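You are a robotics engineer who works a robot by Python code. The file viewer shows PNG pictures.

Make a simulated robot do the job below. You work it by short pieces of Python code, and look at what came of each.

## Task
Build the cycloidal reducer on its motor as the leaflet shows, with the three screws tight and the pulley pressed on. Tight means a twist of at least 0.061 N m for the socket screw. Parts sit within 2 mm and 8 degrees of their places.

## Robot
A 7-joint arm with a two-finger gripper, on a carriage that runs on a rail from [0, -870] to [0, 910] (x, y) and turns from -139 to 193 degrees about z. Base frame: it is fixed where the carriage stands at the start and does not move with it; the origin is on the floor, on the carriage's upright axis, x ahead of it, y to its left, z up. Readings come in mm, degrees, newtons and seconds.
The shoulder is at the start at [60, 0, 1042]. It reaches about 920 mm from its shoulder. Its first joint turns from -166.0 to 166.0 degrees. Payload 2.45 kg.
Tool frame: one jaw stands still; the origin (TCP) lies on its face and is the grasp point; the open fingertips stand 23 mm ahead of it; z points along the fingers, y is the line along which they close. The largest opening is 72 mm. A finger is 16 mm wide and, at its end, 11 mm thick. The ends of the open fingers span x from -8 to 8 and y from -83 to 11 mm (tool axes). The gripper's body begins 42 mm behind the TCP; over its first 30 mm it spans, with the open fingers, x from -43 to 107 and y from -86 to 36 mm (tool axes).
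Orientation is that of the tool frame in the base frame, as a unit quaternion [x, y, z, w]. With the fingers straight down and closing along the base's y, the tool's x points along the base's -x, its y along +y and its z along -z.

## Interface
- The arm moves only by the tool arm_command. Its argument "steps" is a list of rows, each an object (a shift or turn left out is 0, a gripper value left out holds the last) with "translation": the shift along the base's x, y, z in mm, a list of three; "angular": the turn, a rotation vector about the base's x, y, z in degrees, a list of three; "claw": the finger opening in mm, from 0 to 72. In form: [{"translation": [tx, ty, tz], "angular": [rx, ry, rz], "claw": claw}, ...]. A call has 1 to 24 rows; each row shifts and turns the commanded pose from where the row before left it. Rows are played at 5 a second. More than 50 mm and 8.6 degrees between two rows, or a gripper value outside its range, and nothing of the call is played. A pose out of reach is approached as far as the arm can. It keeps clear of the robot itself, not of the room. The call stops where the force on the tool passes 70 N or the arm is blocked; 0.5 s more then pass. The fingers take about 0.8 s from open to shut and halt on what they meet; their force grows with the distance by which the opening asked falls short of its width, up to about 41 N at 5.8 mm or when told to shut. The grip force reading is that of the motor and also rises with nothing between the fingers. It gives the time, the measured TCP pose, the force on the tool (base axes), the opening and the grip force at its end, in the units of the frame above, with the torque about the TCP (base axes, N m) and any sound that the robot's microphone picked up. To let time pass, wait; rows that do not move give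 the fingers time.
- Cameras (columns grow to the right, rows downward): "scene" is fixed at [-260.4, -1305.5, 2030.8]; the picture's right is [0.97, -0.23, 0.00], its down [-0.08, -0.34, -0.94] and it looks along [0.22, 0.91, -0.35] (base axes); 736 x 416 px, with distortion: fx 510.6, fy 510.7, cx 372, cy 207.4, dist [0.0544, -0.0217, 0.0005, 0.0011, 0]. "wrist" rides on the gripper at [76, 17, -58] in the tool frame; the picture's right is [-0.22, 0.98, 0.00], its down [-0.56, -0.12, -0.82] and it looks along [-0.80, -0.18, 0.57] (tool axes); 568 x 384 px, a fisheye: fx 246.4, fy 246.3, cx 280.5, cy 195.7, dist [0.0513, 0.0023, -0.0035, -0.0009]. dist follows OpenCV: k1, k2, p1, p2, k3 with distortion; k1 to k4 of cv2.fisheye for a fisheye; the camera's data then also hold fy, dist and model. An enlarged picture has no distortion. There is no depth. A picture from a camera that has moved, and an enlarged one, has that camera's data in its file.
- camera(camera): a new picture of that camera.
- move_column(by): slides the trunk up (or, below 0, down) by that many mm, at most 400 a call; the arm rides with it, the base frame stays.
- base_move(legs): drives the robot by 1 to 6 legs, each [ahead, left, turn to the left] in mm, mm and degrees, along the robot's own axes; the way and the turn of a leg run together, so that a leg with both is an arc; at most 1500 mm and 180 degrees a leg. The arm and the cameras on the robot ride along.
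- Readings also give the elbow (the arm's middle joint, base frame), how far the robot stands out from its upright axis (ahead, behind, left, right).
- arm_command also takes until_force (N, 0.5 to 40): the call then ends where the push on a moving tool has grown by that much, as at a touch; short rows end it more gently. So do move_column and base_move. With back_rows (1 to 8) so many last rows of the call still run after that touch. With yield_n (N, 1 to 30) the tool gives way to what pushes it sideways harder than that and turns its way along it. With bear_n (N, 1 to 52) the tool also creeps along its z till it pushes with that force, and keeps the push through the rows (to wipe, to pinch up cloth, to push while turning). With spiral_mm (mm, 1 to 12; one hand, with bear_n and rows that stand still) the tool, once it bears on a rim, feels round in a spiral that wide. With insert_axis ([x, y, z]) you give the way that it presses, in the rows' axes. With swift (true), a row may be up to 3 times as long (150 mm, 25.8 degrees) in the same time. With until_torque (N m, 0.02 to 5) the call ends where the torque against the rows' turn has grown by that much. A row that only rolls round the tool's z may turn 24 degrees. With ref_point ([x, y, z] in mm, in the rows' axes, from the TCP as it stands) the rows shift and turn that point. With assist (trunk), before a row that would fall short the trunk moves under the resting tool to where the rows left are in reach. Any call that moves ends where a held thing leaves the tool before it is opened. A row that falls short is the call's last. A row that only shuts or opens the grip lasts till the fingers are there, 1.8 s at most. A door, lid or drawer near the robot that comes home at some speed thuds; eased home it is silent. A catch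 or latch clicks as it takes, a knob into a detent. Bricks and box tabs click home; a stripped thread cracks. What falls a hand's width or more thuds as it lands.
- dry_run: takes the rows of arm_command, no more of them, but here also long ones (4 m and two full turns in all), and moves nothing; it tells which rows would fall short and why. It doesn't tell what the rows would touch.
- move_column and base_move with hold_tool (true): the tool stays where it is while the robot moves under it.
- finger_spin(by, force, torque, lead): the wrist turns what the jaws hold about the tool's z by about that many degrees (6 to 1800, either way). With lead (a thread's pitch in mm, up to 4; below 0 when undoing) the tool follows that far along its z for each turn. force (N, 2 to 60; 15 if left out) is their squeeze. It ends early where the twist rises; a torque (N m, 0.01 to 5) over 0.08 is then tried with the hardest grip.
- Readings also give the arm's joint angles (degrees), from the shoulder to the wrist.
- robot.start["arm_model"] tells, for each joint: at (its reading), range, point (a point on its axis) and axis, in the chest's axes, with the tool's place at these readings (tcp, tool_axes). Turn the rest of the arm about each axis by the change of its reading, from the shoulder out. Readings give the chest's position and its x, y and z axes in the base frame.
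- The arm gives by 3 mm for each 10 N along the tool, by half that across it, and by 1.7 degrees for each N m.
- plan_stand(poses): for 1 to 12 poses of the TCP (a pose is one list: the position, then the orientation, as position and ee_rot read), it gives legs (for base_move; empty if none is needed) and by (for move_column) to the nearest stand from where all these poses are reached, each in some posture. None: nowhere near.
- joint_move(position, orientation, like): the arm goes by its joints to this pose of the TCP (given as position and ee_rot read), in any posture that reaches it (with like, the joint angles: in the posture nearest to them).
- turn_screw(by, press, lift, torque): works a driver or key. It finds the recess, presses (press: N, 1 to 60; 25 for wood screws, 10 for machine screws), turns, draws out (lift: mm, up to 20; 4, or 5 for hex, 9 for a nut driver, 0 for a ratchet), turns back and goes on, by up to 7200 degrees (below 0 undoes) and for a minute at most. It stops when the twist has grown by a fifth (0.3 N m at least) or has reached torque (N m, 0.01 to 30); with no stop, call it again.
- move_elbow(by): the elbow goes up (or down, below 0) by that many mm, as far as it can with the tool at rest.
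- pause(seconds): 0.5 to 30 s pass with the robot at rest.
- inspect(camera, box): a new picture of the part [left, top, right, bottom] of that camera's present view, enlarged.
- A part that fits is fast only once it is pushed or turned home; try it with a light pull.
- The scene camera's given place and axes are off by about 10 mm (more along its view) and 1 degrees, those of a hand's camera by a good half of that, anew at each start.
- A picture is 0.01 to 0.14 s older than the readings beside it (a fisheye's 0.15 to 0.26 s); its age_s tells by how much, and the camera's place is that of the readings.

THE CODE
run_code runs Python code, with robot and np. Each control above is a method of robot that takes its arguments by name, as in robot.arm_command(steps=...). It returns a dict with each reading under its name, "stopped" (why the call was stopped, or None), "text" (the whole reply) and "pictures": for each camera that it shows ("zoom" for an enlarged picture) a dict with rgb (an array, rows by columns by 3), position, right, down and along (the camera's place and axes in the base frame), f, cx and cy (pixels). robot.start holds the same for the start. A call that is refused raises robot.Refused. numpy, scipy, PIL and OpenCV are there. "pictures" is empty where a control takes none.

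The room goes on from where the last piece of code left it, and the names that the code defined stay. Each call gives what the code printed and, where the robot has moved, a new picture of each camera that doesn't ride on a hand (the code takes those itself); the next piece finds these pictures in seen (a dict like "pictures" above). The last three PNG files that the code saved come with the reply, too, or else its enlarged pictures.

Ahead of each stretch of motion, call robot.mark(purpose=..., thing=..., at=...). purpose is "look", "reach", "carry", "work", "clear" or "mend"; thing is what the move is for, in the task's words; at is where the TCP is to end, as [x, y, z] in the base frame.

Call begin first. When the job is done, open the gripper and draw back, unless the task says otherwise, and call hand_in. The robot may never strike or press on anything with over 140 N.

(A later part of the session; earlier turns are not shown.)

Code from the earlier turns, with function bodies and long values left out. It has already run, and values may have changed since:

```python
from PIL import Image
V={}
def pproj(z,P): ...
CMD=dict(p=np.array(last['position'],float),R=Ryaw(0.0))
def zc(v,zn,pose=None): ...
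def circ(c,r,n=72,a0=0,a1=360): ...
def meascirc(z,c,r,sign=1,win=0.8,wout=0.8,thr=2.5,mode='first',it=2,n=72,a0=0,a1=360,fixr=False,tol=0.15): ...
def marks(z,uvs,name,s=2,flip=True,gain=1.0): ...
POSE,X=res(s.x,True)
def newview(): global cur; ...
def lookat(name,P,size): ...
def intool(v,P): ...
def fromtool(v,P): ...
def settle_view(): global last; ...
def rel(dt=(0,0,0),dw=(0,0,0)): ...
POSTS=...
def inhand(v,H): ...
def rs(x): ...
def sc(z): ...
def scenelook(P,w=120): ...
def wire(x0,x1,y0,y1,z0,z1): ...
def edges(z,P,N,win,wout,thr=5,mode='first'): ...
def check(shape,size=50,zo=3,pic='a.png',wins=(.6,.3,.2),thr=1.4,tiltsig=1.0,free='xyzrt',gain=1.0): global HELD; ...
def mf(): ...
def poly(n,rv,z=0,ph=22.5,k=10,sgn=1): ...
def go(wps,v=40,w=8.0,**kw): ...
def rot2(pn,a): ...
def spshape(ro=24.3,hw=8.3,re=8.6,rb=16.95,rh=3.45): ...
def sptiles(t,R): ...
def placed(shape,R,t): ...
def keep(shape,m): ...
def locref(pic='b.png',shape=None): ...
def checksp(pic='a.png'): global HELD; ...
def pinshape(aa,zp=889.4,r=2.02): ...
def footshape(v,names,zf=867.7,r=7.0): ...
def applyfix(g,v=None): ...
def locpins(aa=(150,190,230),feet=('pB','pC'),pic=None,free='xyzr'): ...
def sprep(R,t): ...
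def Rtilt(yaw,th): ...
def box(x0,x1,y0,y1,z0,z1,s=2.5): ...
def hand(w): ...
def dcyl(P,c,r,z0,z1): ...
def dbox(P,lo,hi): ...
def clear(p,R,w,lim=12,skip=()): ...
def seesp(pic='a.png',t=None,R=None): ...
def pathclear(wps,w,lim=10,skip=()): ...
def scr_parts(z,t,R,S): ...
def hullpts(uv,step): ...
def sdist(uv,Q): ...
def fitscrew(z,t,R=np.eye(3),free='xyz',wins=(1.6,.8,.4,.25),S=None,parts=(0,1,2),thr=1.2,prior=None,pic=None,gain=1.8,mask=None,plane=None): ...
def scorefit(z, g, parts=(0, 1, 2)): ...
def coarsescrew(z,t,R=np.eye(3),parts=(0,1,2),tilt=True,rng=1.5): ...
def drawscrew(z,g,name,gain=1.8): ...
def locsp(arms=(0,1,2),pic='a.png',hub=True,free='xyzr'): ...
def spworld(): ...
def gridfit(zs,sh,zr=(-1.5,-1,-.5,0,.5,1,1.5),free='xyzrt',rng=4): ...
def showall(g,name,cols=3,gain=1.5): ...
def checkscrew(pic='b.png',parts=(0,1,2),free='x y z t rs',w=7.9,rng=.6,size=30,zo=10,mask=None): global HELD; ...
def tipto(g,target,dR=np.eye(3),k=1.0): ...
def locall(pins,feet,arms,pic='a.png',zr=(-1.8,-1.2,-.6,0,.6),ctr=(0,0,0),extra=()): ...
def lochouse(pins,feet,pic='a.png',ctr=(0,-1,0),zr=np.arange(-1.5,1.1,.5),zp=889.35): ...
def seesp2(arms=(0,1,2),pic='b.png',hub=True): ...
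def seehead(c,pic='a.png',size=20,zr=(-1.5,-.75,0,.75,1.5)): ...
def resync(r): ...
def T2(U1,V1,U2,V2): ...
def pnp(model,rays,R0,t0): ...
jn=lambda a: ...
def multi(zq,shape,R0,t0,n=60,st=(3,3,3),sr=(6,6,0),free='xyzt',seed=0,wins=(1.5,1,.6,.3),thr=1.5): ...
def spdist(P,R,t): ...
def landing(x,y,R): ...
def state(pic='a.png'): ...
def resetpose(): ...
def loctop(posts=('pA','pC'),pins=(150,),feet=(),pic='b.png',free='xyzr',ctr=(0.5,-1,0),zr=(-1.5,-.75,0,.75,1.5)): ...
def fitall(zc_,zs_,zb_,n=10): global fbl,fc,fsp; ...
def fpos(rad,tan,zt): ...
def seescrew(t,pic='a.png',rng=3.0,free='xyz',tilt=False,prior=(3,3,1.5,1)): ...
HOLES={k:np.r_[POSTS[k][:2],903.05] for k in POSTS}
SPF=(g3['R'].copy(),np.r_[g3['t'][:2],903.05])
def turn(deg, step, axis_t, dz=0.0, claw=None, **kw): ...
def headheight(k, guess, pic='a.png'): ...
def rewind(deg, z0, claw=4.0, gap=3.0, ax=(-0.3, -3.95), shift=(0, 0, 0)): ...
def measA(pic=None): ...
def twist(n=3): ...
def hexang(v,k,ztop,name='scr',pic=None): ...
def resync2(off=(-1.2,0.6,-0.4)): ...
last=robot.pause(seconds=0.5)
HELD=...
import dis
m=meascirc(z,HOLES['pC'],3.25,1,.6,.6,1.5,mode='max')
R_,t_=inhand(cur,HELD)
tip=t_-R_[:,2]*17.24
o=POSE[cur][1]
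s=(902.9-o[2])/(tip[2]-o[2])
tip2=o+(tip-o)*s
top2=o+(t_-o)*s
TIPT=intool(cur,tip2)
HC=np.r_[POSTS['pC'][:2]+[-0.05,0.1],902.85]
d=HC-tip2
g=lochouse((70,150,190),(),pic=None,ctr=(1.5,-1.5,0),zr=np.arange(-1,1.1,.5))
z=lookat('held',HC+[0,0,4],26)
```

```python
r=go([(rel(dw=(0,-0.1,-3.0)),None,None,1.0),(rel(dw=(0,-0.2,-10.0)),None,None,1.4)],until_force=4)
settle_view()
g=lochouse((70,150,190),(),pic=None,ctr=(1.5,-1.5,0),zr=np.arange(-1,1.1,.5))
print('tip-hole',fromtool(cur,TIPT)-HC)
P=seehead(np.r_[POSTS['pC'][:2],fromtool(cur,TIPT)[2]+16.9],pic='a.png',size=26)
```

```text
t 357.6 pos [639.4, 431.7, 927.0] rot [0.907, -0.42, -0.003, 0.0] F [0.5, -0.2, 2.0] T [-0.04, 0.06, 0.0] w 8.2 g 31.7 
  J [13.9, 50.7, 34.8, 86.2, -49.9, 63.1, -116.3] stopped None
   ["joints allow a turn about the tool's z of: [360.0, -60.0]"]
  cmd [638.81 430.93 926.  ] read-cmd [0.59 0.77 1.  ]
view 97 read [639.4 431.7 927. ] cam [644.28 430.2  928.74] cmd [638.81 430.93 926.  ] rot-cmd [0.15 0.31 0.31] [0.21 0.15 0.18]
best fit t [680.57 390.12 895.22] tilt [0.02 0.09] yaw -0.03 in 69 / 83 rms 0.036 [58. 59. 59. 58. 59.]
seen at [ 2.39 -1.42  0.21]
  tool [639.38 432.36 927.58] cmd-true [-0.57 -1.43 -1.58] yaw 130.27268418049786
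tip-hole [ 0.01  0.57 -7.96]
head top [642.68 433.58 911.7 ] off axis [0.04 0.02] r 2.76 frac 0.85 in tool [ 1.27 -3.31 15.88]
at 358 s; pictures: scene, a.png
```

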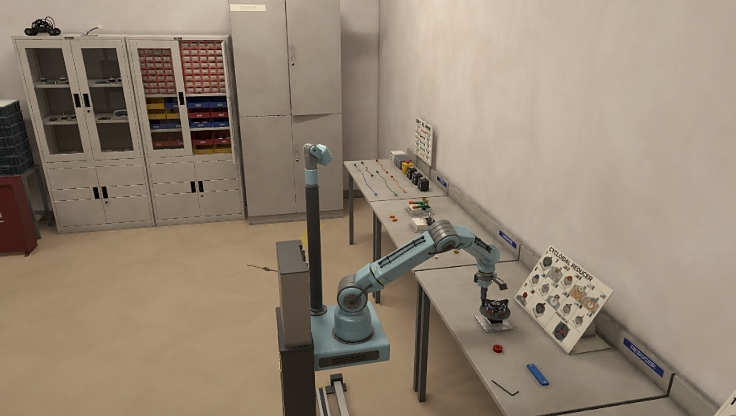

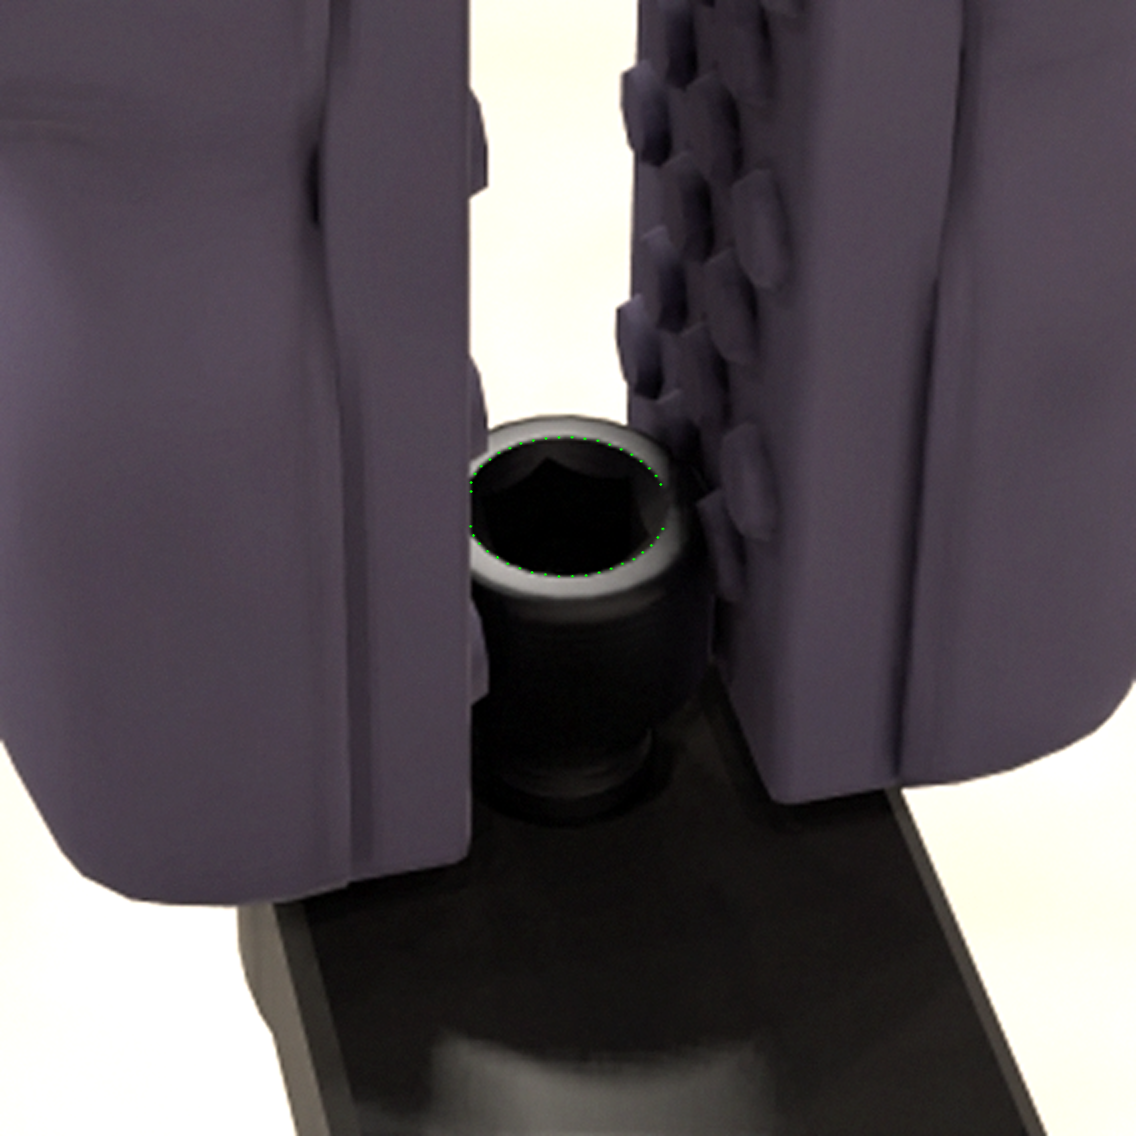

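```python
AXC=(0.8,-3.7)
ref=CMD['R']@np.array([AXC[0],AXC[1],0.])
print(robot.dry_run(steps=[dict(angular=[0,0,-8.]) for i in range(24)])['text'])
robot.mark(purpose='work',thing='third socket screw',at=[float(x) for x in CMD['p']])
turn(288,12,AXC,dz=-0.7,until_torque=0.08)
settle_view()
Image.fromarray(V[cur]['raw']['rgb']).resize((1136,768)).save('c.png')
P=seehead(np.r_[POSTS['pC'][:2],911.2],pic='a.png',size=26)
```

```text
every row is in reach
t 363.3 pos [643.2, 428.8, 927.3] rot [0.982, 0.189, -0.004, 0.002] F [-2.1, -3.5, 0.1] T [-0.14, 0.06, 0.01] w 8.2 g 32.2 
  J [-27.7, 51.7, -36.5, 85.2, 16.8, 64.4, 122.5] stopped None
   ["joints allow a turn about the tool's z of: [120.0, -350.0]"]
  turned 288.0 cmd [642.8  428.97 925.3 ] read-cmd [ 0.4  -0.17  2.  ]
view 98 read [643.2 428.9 927.3] cam [647.43 430.19 926.93] cmd [642.8  428.97 925.3 ] rot-cmd [-0.45  0.5  -0.32] [-0.28  0.36 -0.27]
head top [642.7  433.15 912.67] off axis [ 0.05 -0.4 ] r 2.72 frac 0.42 in tool [-0.96 -4.37 14.44]
at 364 s; pictures: scene, c.png, a.png
```

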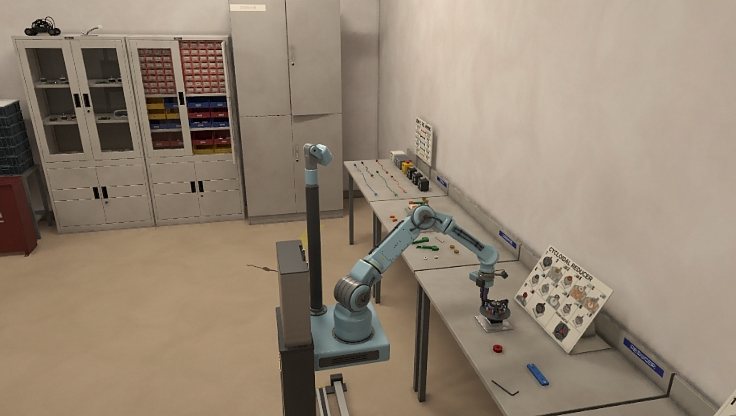

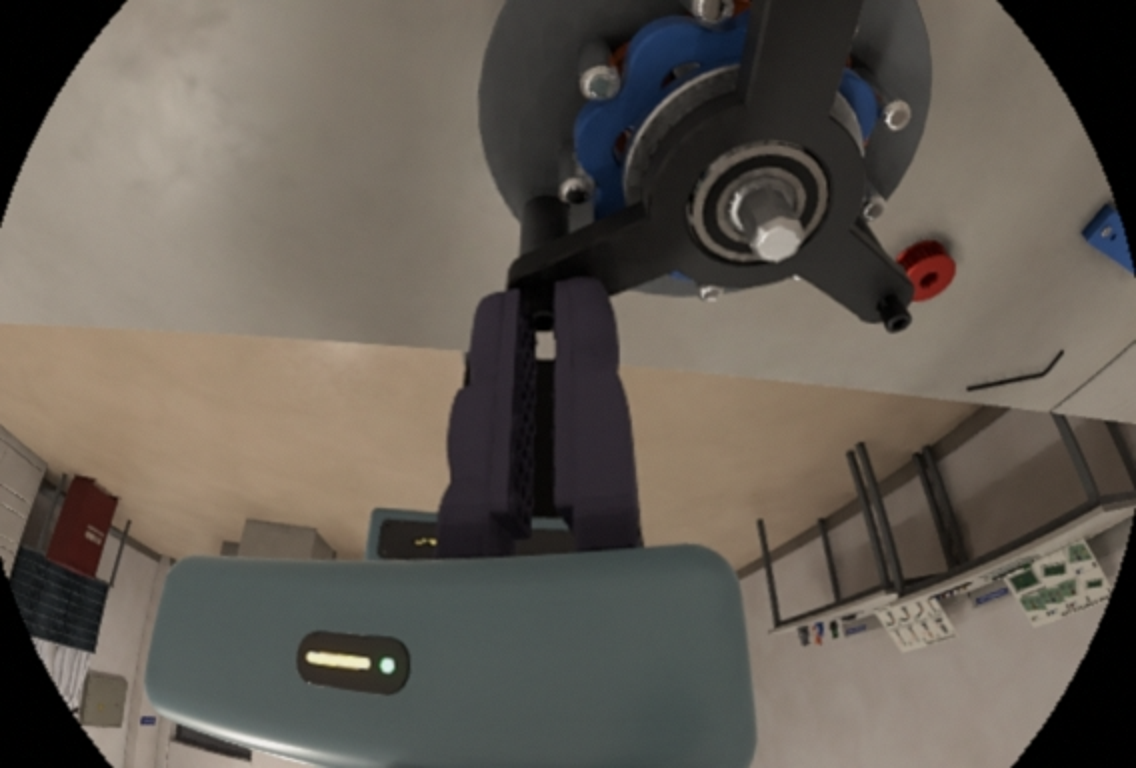

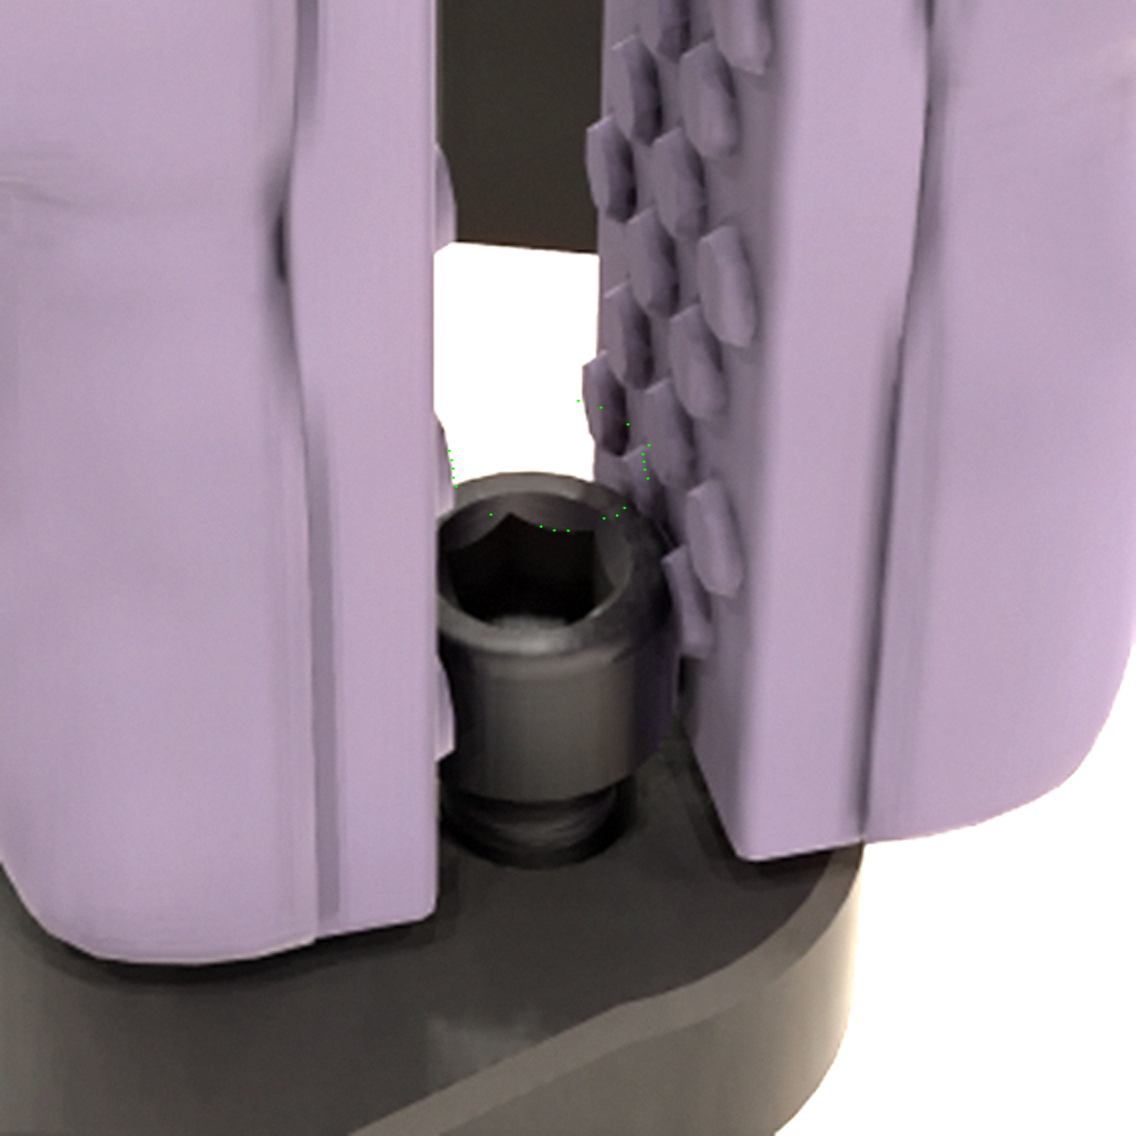

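```python
resetpose()
g=lochouse((30,70,110,190,310),('pC',),pic='b.png',ctr=(1.5,-1,0),zr=np.arange(-1.5,1.1,.5))
P=seehead(np.r_[POSTS['pC'][:2],911.2],pic='a.png',size=26)
```

```text
best fit t [680.48 390.8  895.04] tilt [-0.08  0.04] yaw -0.07 in 160 / 218 rms 0.047 [103. 124. 124. 123. 124. 122.]
seen at [ 2.3  -0.73  0.03]
  tool [642.94 430.2  927.11] cmd-true [-0.15 -1.23 -1.81] yaw -158.22932402279463
head top [642.64 433.6  911.17] off axis [-0.01  0.04] r 2.75 frac 0.65 in tool [ 1.11 -3.31 15.93]
at 364 s; pictures: b.png, a.png
```

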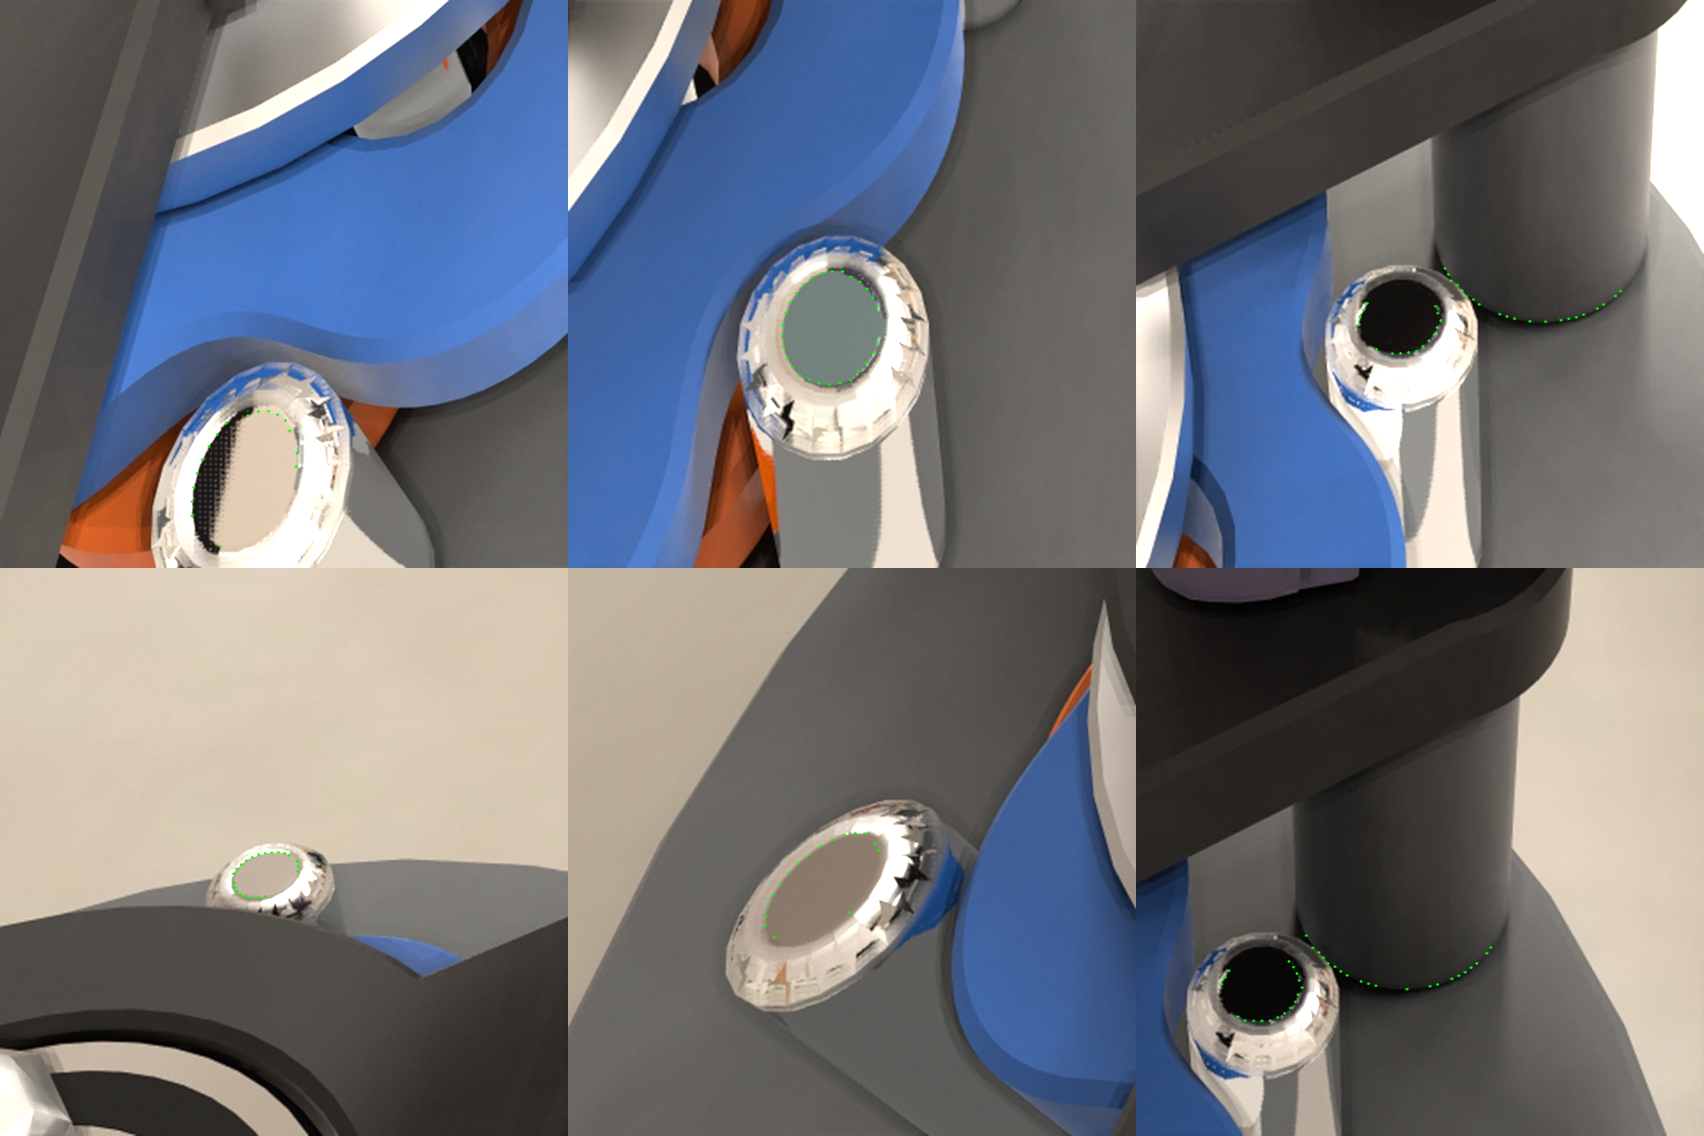

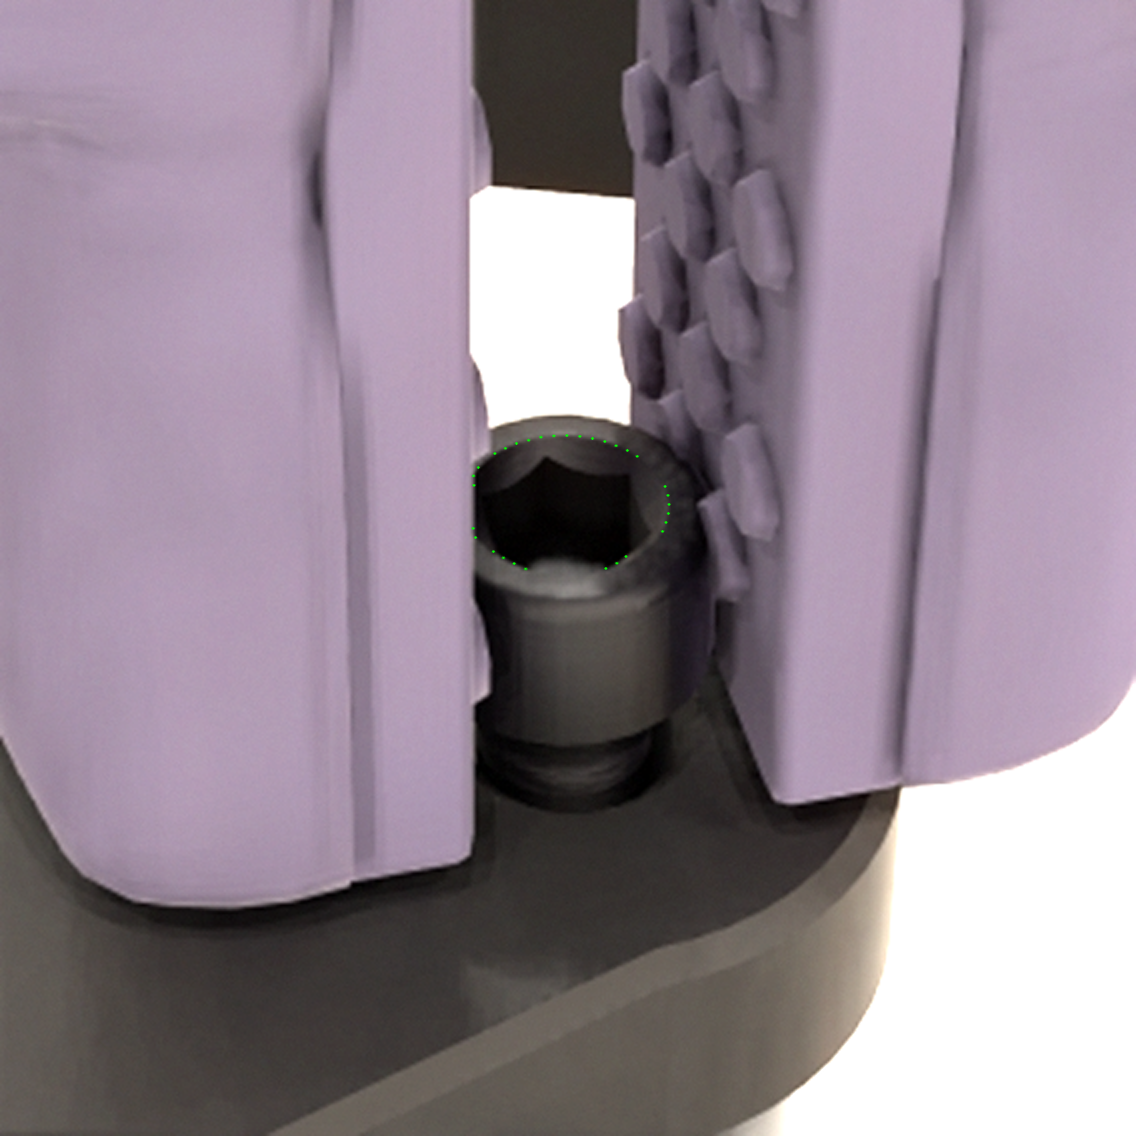

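```python
import io,contextlib
s=io.StringIO()
with contextlib.redirect_stdout(s): dis.dis(rewind)
out=[]
for l in s.getvalue().split('\n'):
    w=l.split()
    if not w: continue
    if '(' in l and any(k in l for k in ('LOAD_','STORE_','BINARY_OP','KW_NAMES','COMPARE')): out.append(('='if 'STORE' in l else '')+l[l.index('(')+1:l.rindex(')')].replace('NULL + ','').replace('NULL|self + ',''))
    elif any(k in l for k in ('CALL','BUILD_','BINARY_','UNARY','STORE_SUBSCR')): out.append([x for x in w if x.isupper() or '_' in x][0].lower())
print(' '.join(out))
```

```text
int + NULL np ceil + NULL|self deg 16.01 / call call =n CMD 'R' binary_subscr np array + NULL|self ax 0 binary_subscr ax 1 binary_subscr gap - 0.0 build_list call @ =ref Rz + NULL deg call CMD 'R' binary_subscr @ =R1 8.5 2 gap * + =op z0 CMD 'p' binary_subscr 2 binary_subscr - =up CMD 'R' binary_subscr None None build_slice 1 build_tuple binary_subscr gap * 0 0 up build_list + =a, R1 None None build_slice 1 build_tuple binary_subscr unary_negative gap * np array + NULL|self shift float call + =b <code object <lambda> at 0x7f1e435e8250, file "<string>", line 5> =f dict + NULL op ('claw',) call_kw dict + NULL f a call op ('translation', 'claw') call_kw build_list range + NULL n call i l1: =i dict + NULL 0.0 0.0 deg, n / build_list ('angular',) call_kw =i + dict + NULL f b call ('translation',) call_kw build_list + =rows claw rows dict + NULL build_list (0.0, 0.0, 0.0) ('translation',) call_kw dict + NULL float + NULL claw call ('claw',) call_kw build_list += =rows robot arm_command + NULL|self rows, f ref call ('steps', 'ref_point') call_kw =r show + NULL r call r 'stopped' binary_subscr CMD 'p' binary_subscr ref + a + b + =c c Rz + NULL deg call ref @ - CMD 'p' store_subscr R1 CMD 'R' store_subscr print +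 NULL '  cmd' CMD 'p' binary_subscr 'read-cmd' np array + NULL|self r 'position' binary_subscr call CMD 'p' binary_subscr - call r =i v x l1: =x float + NULL x call =x =x
at 364 s; pictures: none, as the robot has not moved
```

```python
AXC=(1.1,-3.4)
rewind(304,926.0,claw=4.0,ax=AXC,shift=(-0.3,-0.4,0))
turn(304,16,AXC,dz=-0.68,until_torque=0.08)
if not last['stopped'] and np.hypot(*last['contact_force'][:2])<7:
    settle_view()
    g=lochouse((30,70,110,190,310),('pC',),pic=None,ctr=(2,-1,0),zr=np.arange(-1.5,1.1,.5))
    P=seehead(np.r_[POSTS['pC'][:2],910.5],pic='a.png',size=26)
```

```text
t 369.8 pos [638.2, 430.4, 926.7] rot [0.957, -0.289, -0.003, 0.001] F [0.6, -0.3, 0.5] T [-0.02, -0.01, 0.01] w 8.2 g 28.8 
  J [15.3, 51.6, 37.4, 86.3, -53.0, 64.1, -130.9] stopped None
   ['mean force: [-0.64, -0.75, 0.05]', "joints allow a turn about the tool's z of: [360.0, -50.0]"]
  cmd [639.43 429.93 926.  ] read-cmd [-1.23  0.47  0.7 ]
t 374.0 pos [642.8, 429.0, 925.4] rot [0.982, 0.189, -0.005, 0.0] F [-1.6, -0.5, -0.4] T [-0.05, 0.02, -0.01] w 8.2 g 34.4 
  J [-27.6, 51.6, -36.3, 85.3, 16.7, 64.5, 122.4] stopped None
   ["joints allow a turn about the tool's z of: [120.0, -350.0]"]
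  turned 304.0 cmd [642.5  428.57 925.32] read-cmd [0.3  0.43 0.08]
view 99 read [642.8 429.  925.4] cam [646.9  430.05 926.92] cmd [642.5  428.57 925.32] rot-cmd [-0.18  0.32  0.15] [-0.06  0.54  0.  ]
best fit t [680.53 391.14 894.58] tilt [-0.03 -0.07] yaw 0.06 in 173 / 210 rms 0.045 [136. 135. 133. 136. 135. 136.]
seen at [ 2.35 -0.4  -0.43]
  tool [642.58 429.95 926.66] cmd-true [-0.08 -1.38 -1.34] yaw -157.98354731447822
head top [642.64 433.58 910.55] off axis [-0.    0.02] r 2.74 frac 0.77 in tool [ 1.56 -3.31 16.1 ]
at 375 s; pictures: scene, a.png
```

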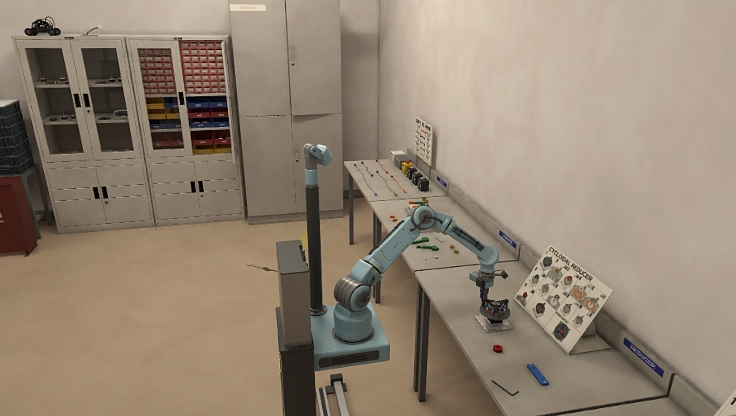

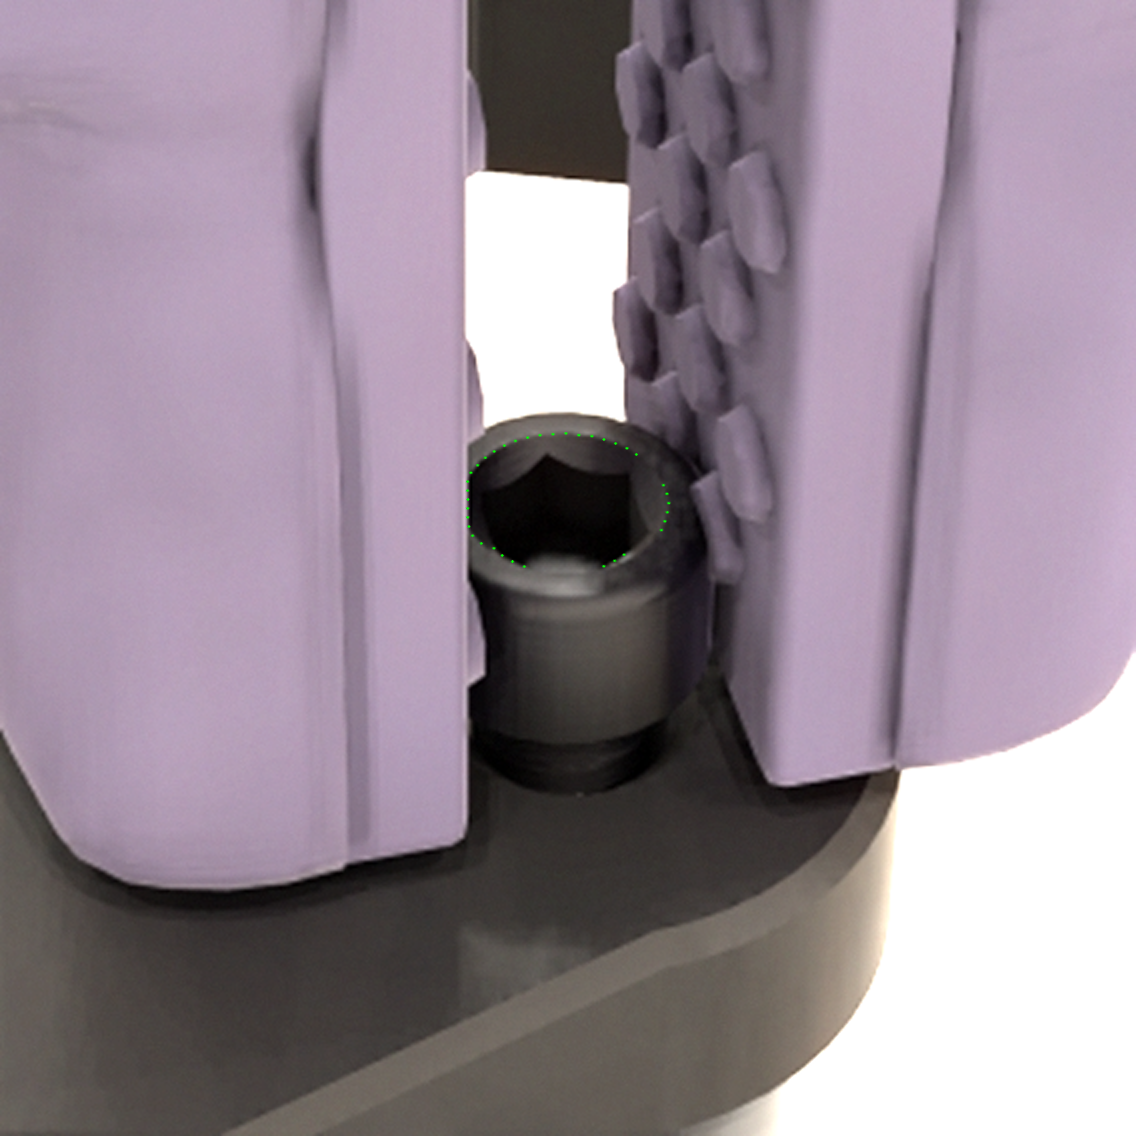

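```python
for k in range(3):
    rewind(304,926.35,claw=4.0,ax=AXC,shift=(0,0,0))
    if last['stopped'] or not 7<last['width']<8.8 or np.linalg.norm(last['contact_force'])>8: print('halt'); break
    turn(304,16,AXC,dz=-0.68,until_torque=0.08)
    if last['stopped'] or np.linalg.norm(last['contact_force'])>8: print('halt'); break
settle_view()
g=lochouse((30,70,110,190,310),('pC',),pic=None,ctr=(2,-1,0),zr=np.arange(-1.5,1.1,.5))
P=seehead(np.r_[POSTS['pC'][:2],908.6],pic='a.png',size=26)
```

```text
t 380.2 pos [640.6, 429.7, 929.0] rot [0.957, -0.29, 0.0, -0.001] F [0.7, 0.6, -0.3] T [0.0, 0.01, 0.01] w 8.2 g 26.7 
  J [15.3, 51.3, 37.2, 86.4, -52.6, 63.8, -130.8] stopped None
   ['mean force: [0.71, 0.18, 0.07]', "joints allow a turn about the tool's z of: [360.0, -50.0]"]
  cmd [639.43 429.93 926.35] read-cmd [ 1.17 -0.23  2.65]
t 384.4 pos [643.3, 428.0, 930.4] rot [0.982, 0.19, -0.005, 0.002] F [-3.0, -1.2, 2.9] T [-0.11, 0.09, 0.03] w 7.2 g 32.2 
  J [-27.6, 51.5, -36.3, 85.1, 16.4, 64.8, 122.4] stopped None
   ["joints allow a turn about the tool's z of: [120.0, -350.0]"]
  turned 304.0 cmd [642.5  428.57 925.67] read-cmd [ 0.8  -0.57  4.73]
t 390.0 pos [640.4, 431.5, 927.6] rot [0.957, -0.291, -0.001, -0.001] F [0.3, 0.9, -0.3] T [-0.05, -0.03, -0.03] w 7.2 g 32.3 
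  J [15.1, 51.1, 36.8, 86.2, -52.0, 63.8, -131.1] stopped None
   ['mean force: [0.19, 0.2, -0.29]', "joints allow a turn about the tool's z of: [360.0, -50.0]"]
  cmd [639.43 429.93 926.35] read-cmd [0.97 1.57 1.25]
t 394.8 pos [642.4, 429.4, 927.7] rot [0.981, 0.193, -0.001, -0.002] F [2.9, -0.1, -2.2] T [-0.01, -0.07, -0.02] w 7.2 g 31.5 
  J [-27.2, 51.1, -35.5, 85.5, 16.5, 63.9, 122.4] stopped None
   ["joints allow a turn about the tool's z of: [120.0, -350.0]"]
  turned 304.0 cmd [642.5  428.57 925.67] read-cmd [-0.1   0.83  2.03]
t 401.4 pos [640.8, 430.0, 931.1] rot [0.956, -0.292, -0.001, -0.001] F [0.0, -0.5, 4.6] T [-0.04, -0.03, 0.01] w 4.4 g 0.0 
  J [15.3, 51.1, 37.2, 86.3, -52.5, 64.1, -130.9] stopped None
   ['mean force: [-0.09, -0.06, 1.02]', "joints allow a turn about the tool's z of: [360.0, -50.0]"]
  cmd [639.43 429.93 926.35] read-cmd [1.37 0.07 4.75]
halt
view 100 read [640.8 430.  931.1] cam [644.07 431.1  931.5 ] cmd [639.43 429.93 926.35] rot-cmd [0.14 0.08 0.03] [-0.01 -0.1  -0.04]
best fit t [681.21 390.92 894.87] tilt [-0.04  0.04] yaw -0.04 in 97 / 116 rms 0.044 [79. 80. 79. 79. 79. 79.]
seen at [ 3.03 -0.62 -0.14]
  tool [639.35 431.12 931.44] cmd-true [ 0.08 -1.19 -5.09] yaw 146.03187467540783
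head top [642.83 433.72 909.26] off axis [0.18 0.16] r 2.90 frac 0.67 in tool [ 1.44 -4.05 22.19]
at 402 s; pictures: scene, a.png
```

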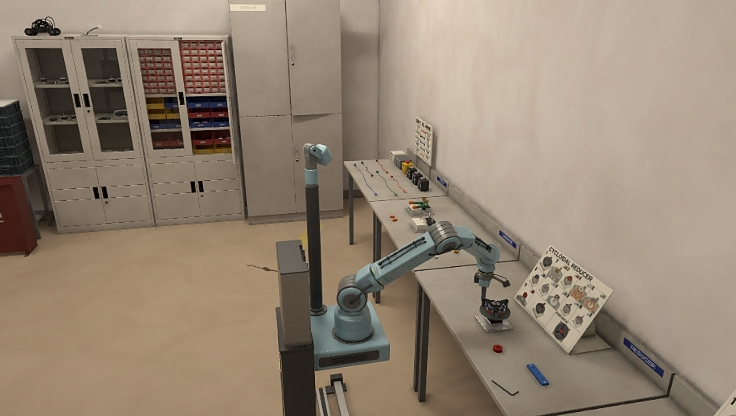

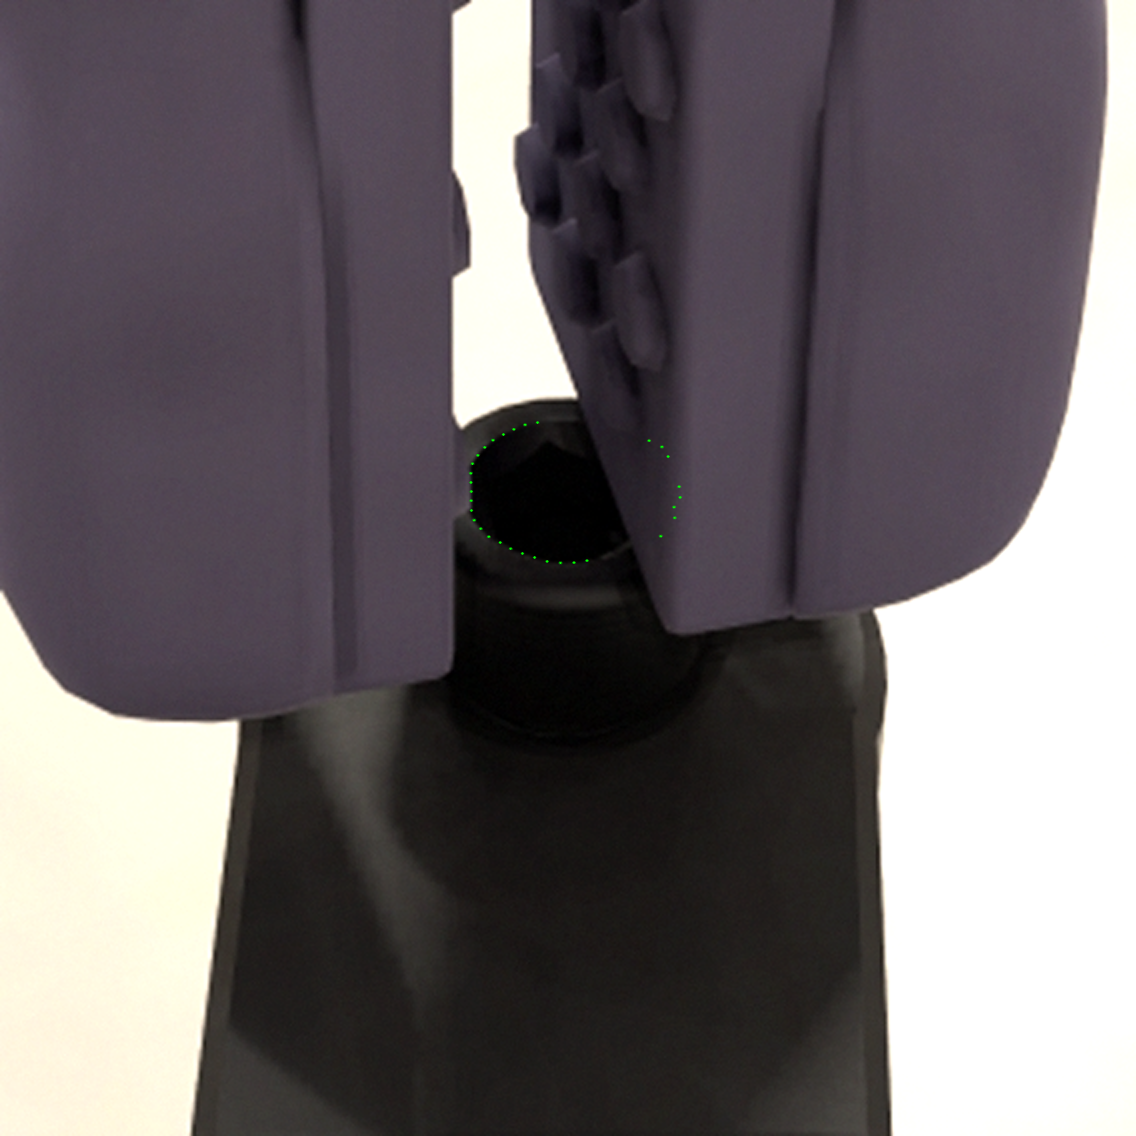

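```python
robot.mark(purpose='mend',thing='third socket screw',at=[float(x) for x in CMD['p']-[0,0,2.5]])
r=go([(rel(dt=(0,0.3,0)),None,14.5,2),(rel(dt=(0,1.5,0)),None,14.5,2),(rel(dt=(0,1.5,0),dw=(0,0,-2.6)),None,14.5,1.4)])
settle_view()
g=lochouse((70,150,190,30),(),pic=None,ctr=(2.5,-1,0),zr=np.arange(-1.5,1.1,.5))
P=seehead(np.r_[POSTS['pC'][:2],909.2],pic='a.png',size=26)
```

```text
t 403.7 pos [639.1, 428.3, 926.1] rot [0.956, -0.292, -0.001, -0.001] F [-0.7, -0.1, 1.0] T [-0.01, -0.04, -0.01] w 14.3 g 0.0 
  J [15.4, 51.4, 37.0, 86.6, -52.5, 63.5, -130.6] stopped None
   ["joints allow a turn about the tool's z of: [360.0, -50.0]"]
  cmd [638.59 428.68 923.75] read-cmd [ 0.51 -0.38  2.35]
view 101 read [639.1 428.4 926.1] cam [642.53 428.38 927.2 ] cmd [638.59 428.68 923.75] rot-cmd [0.14 0.08 0.03] [ 0.06  0.05 -0.05]
best fit t [680.17 389.88 895.22] tilt [0.03 0.06] yaw -0.10 in 58 / 94 rms 0.048 [43. 44. 43. 43. 44. 44.]
seen at [ 1.99 -1.66  0.21]
  tool [638.72 430.   926.38] cmd-true [-0.13 -1.32 -2.63] yaw 146.0896828449498
head top [642.57 433.49 909.18] off axis [-0.08 -0.07] r 2.76 frac 1.00 in tool [ 1.26 -5.02 17.21]
at 404 s; pictures: scene, a.png
```

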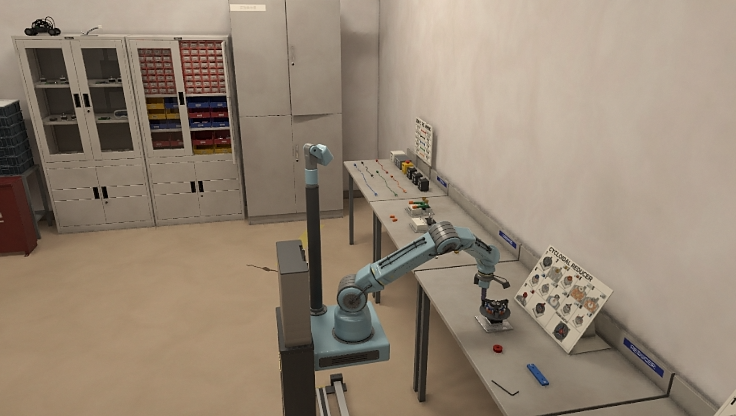

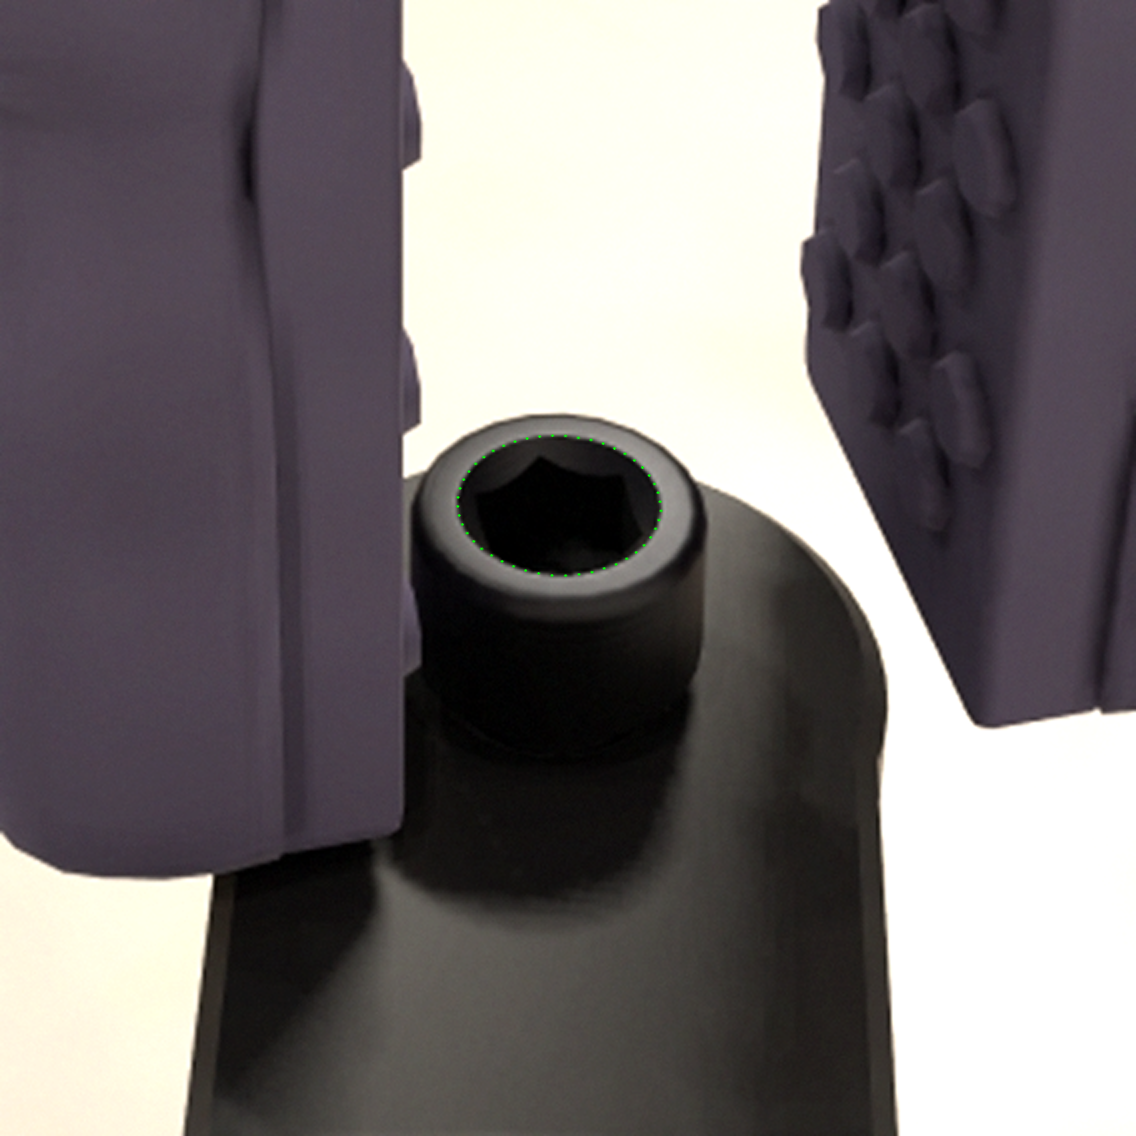

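```python
robot.mark(purpose='work',thing='third socket screw',at=[float(x) for x in CMD['p']])
p1=rel(dt=(0,-1.3,0),dw=(0,0,0.4))
r=go([(p1,None,14.5,2),(p1,None,4.0,2),(p1,None,4.0,2)])
if 7<last['width']<8.8 and np.linalg.norm(last['contact_force'])<8:
    turn(304,16,AXC,dz=-0.68,until_torque=0.08)
    settle_view()
    g=lochouse((30,70,110,190,310),('pC',),pic=None,ctr=(2,-1,0),zr=np.arange(-1.5,1.1,.5))
    P=seehead(np.r_[POSTS['pC'][:2],908.5],pic='a.png',size=26)
```

```text
t 405.3 pos [640.6, 430.0, 928.1] rot [0.956, -0.292, -0.001, -0.001] F [0.6, 1.5, 0.2] T [0.11, -0.03, 0.04] w 8.0 g 31.2 
  J [15.2, 51.4, 37.0, 86.2, -52.5, 63.8, -130.8] stopped None
   ['mean force: [1.4, 1.26, -0.48]', "joints allow a turn about the tool's z of: [360.0, -50.0]"]
  cmd [639.32 429.76 924.15] read-cmd [1.28 0.24 3.95]
t 409.5 pos [643.0, 427.9, 926.9] rot [0.982, 0.189, 0.0, 0.0] F [3.0, 3.0, -1.2] T [0.1, -0.06, -0.01] w 8.0 g 31.1 
  J [-27.7, 51.6, -36.5, 85.7, 17.6, 63.7, 122.0] stopped None
   ["joints allow a turn about the tool's z of: [120.0, -350.0]"]
  turned 304.0 cmd [642.39 428.4  923.47] read-cmd [ 0.61 -0.5   3.43]
view 102 read [643.  427.9 926.9] cam [647.57 431.66 928.61] cmd [642.39 428.4  923.47] rot-cmd [-0.11 -0.02 -0.21] [-0.02 -0.15 -0.12]
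best fit t [680.25 391.03 895.95] tilt [-0.09 -0.02] yaw -0.07 in 165 / 219 rms 0.048 [119. 115. 126. 126. 126. 124.]
seen at [ 2.07 -0.51  0.94]
  tool [643.18 430.19 926.88] cmd-true [-0.79 -1.79 -3.41] yaw -158.09328595539887
head top [642.64 433.59 908.52] off axis [-0.    0.03] r 2.76 frac 0.67 in tool [ 0.75 -3.35 18.36]
at 410 s; pictures: scene, a.png
```

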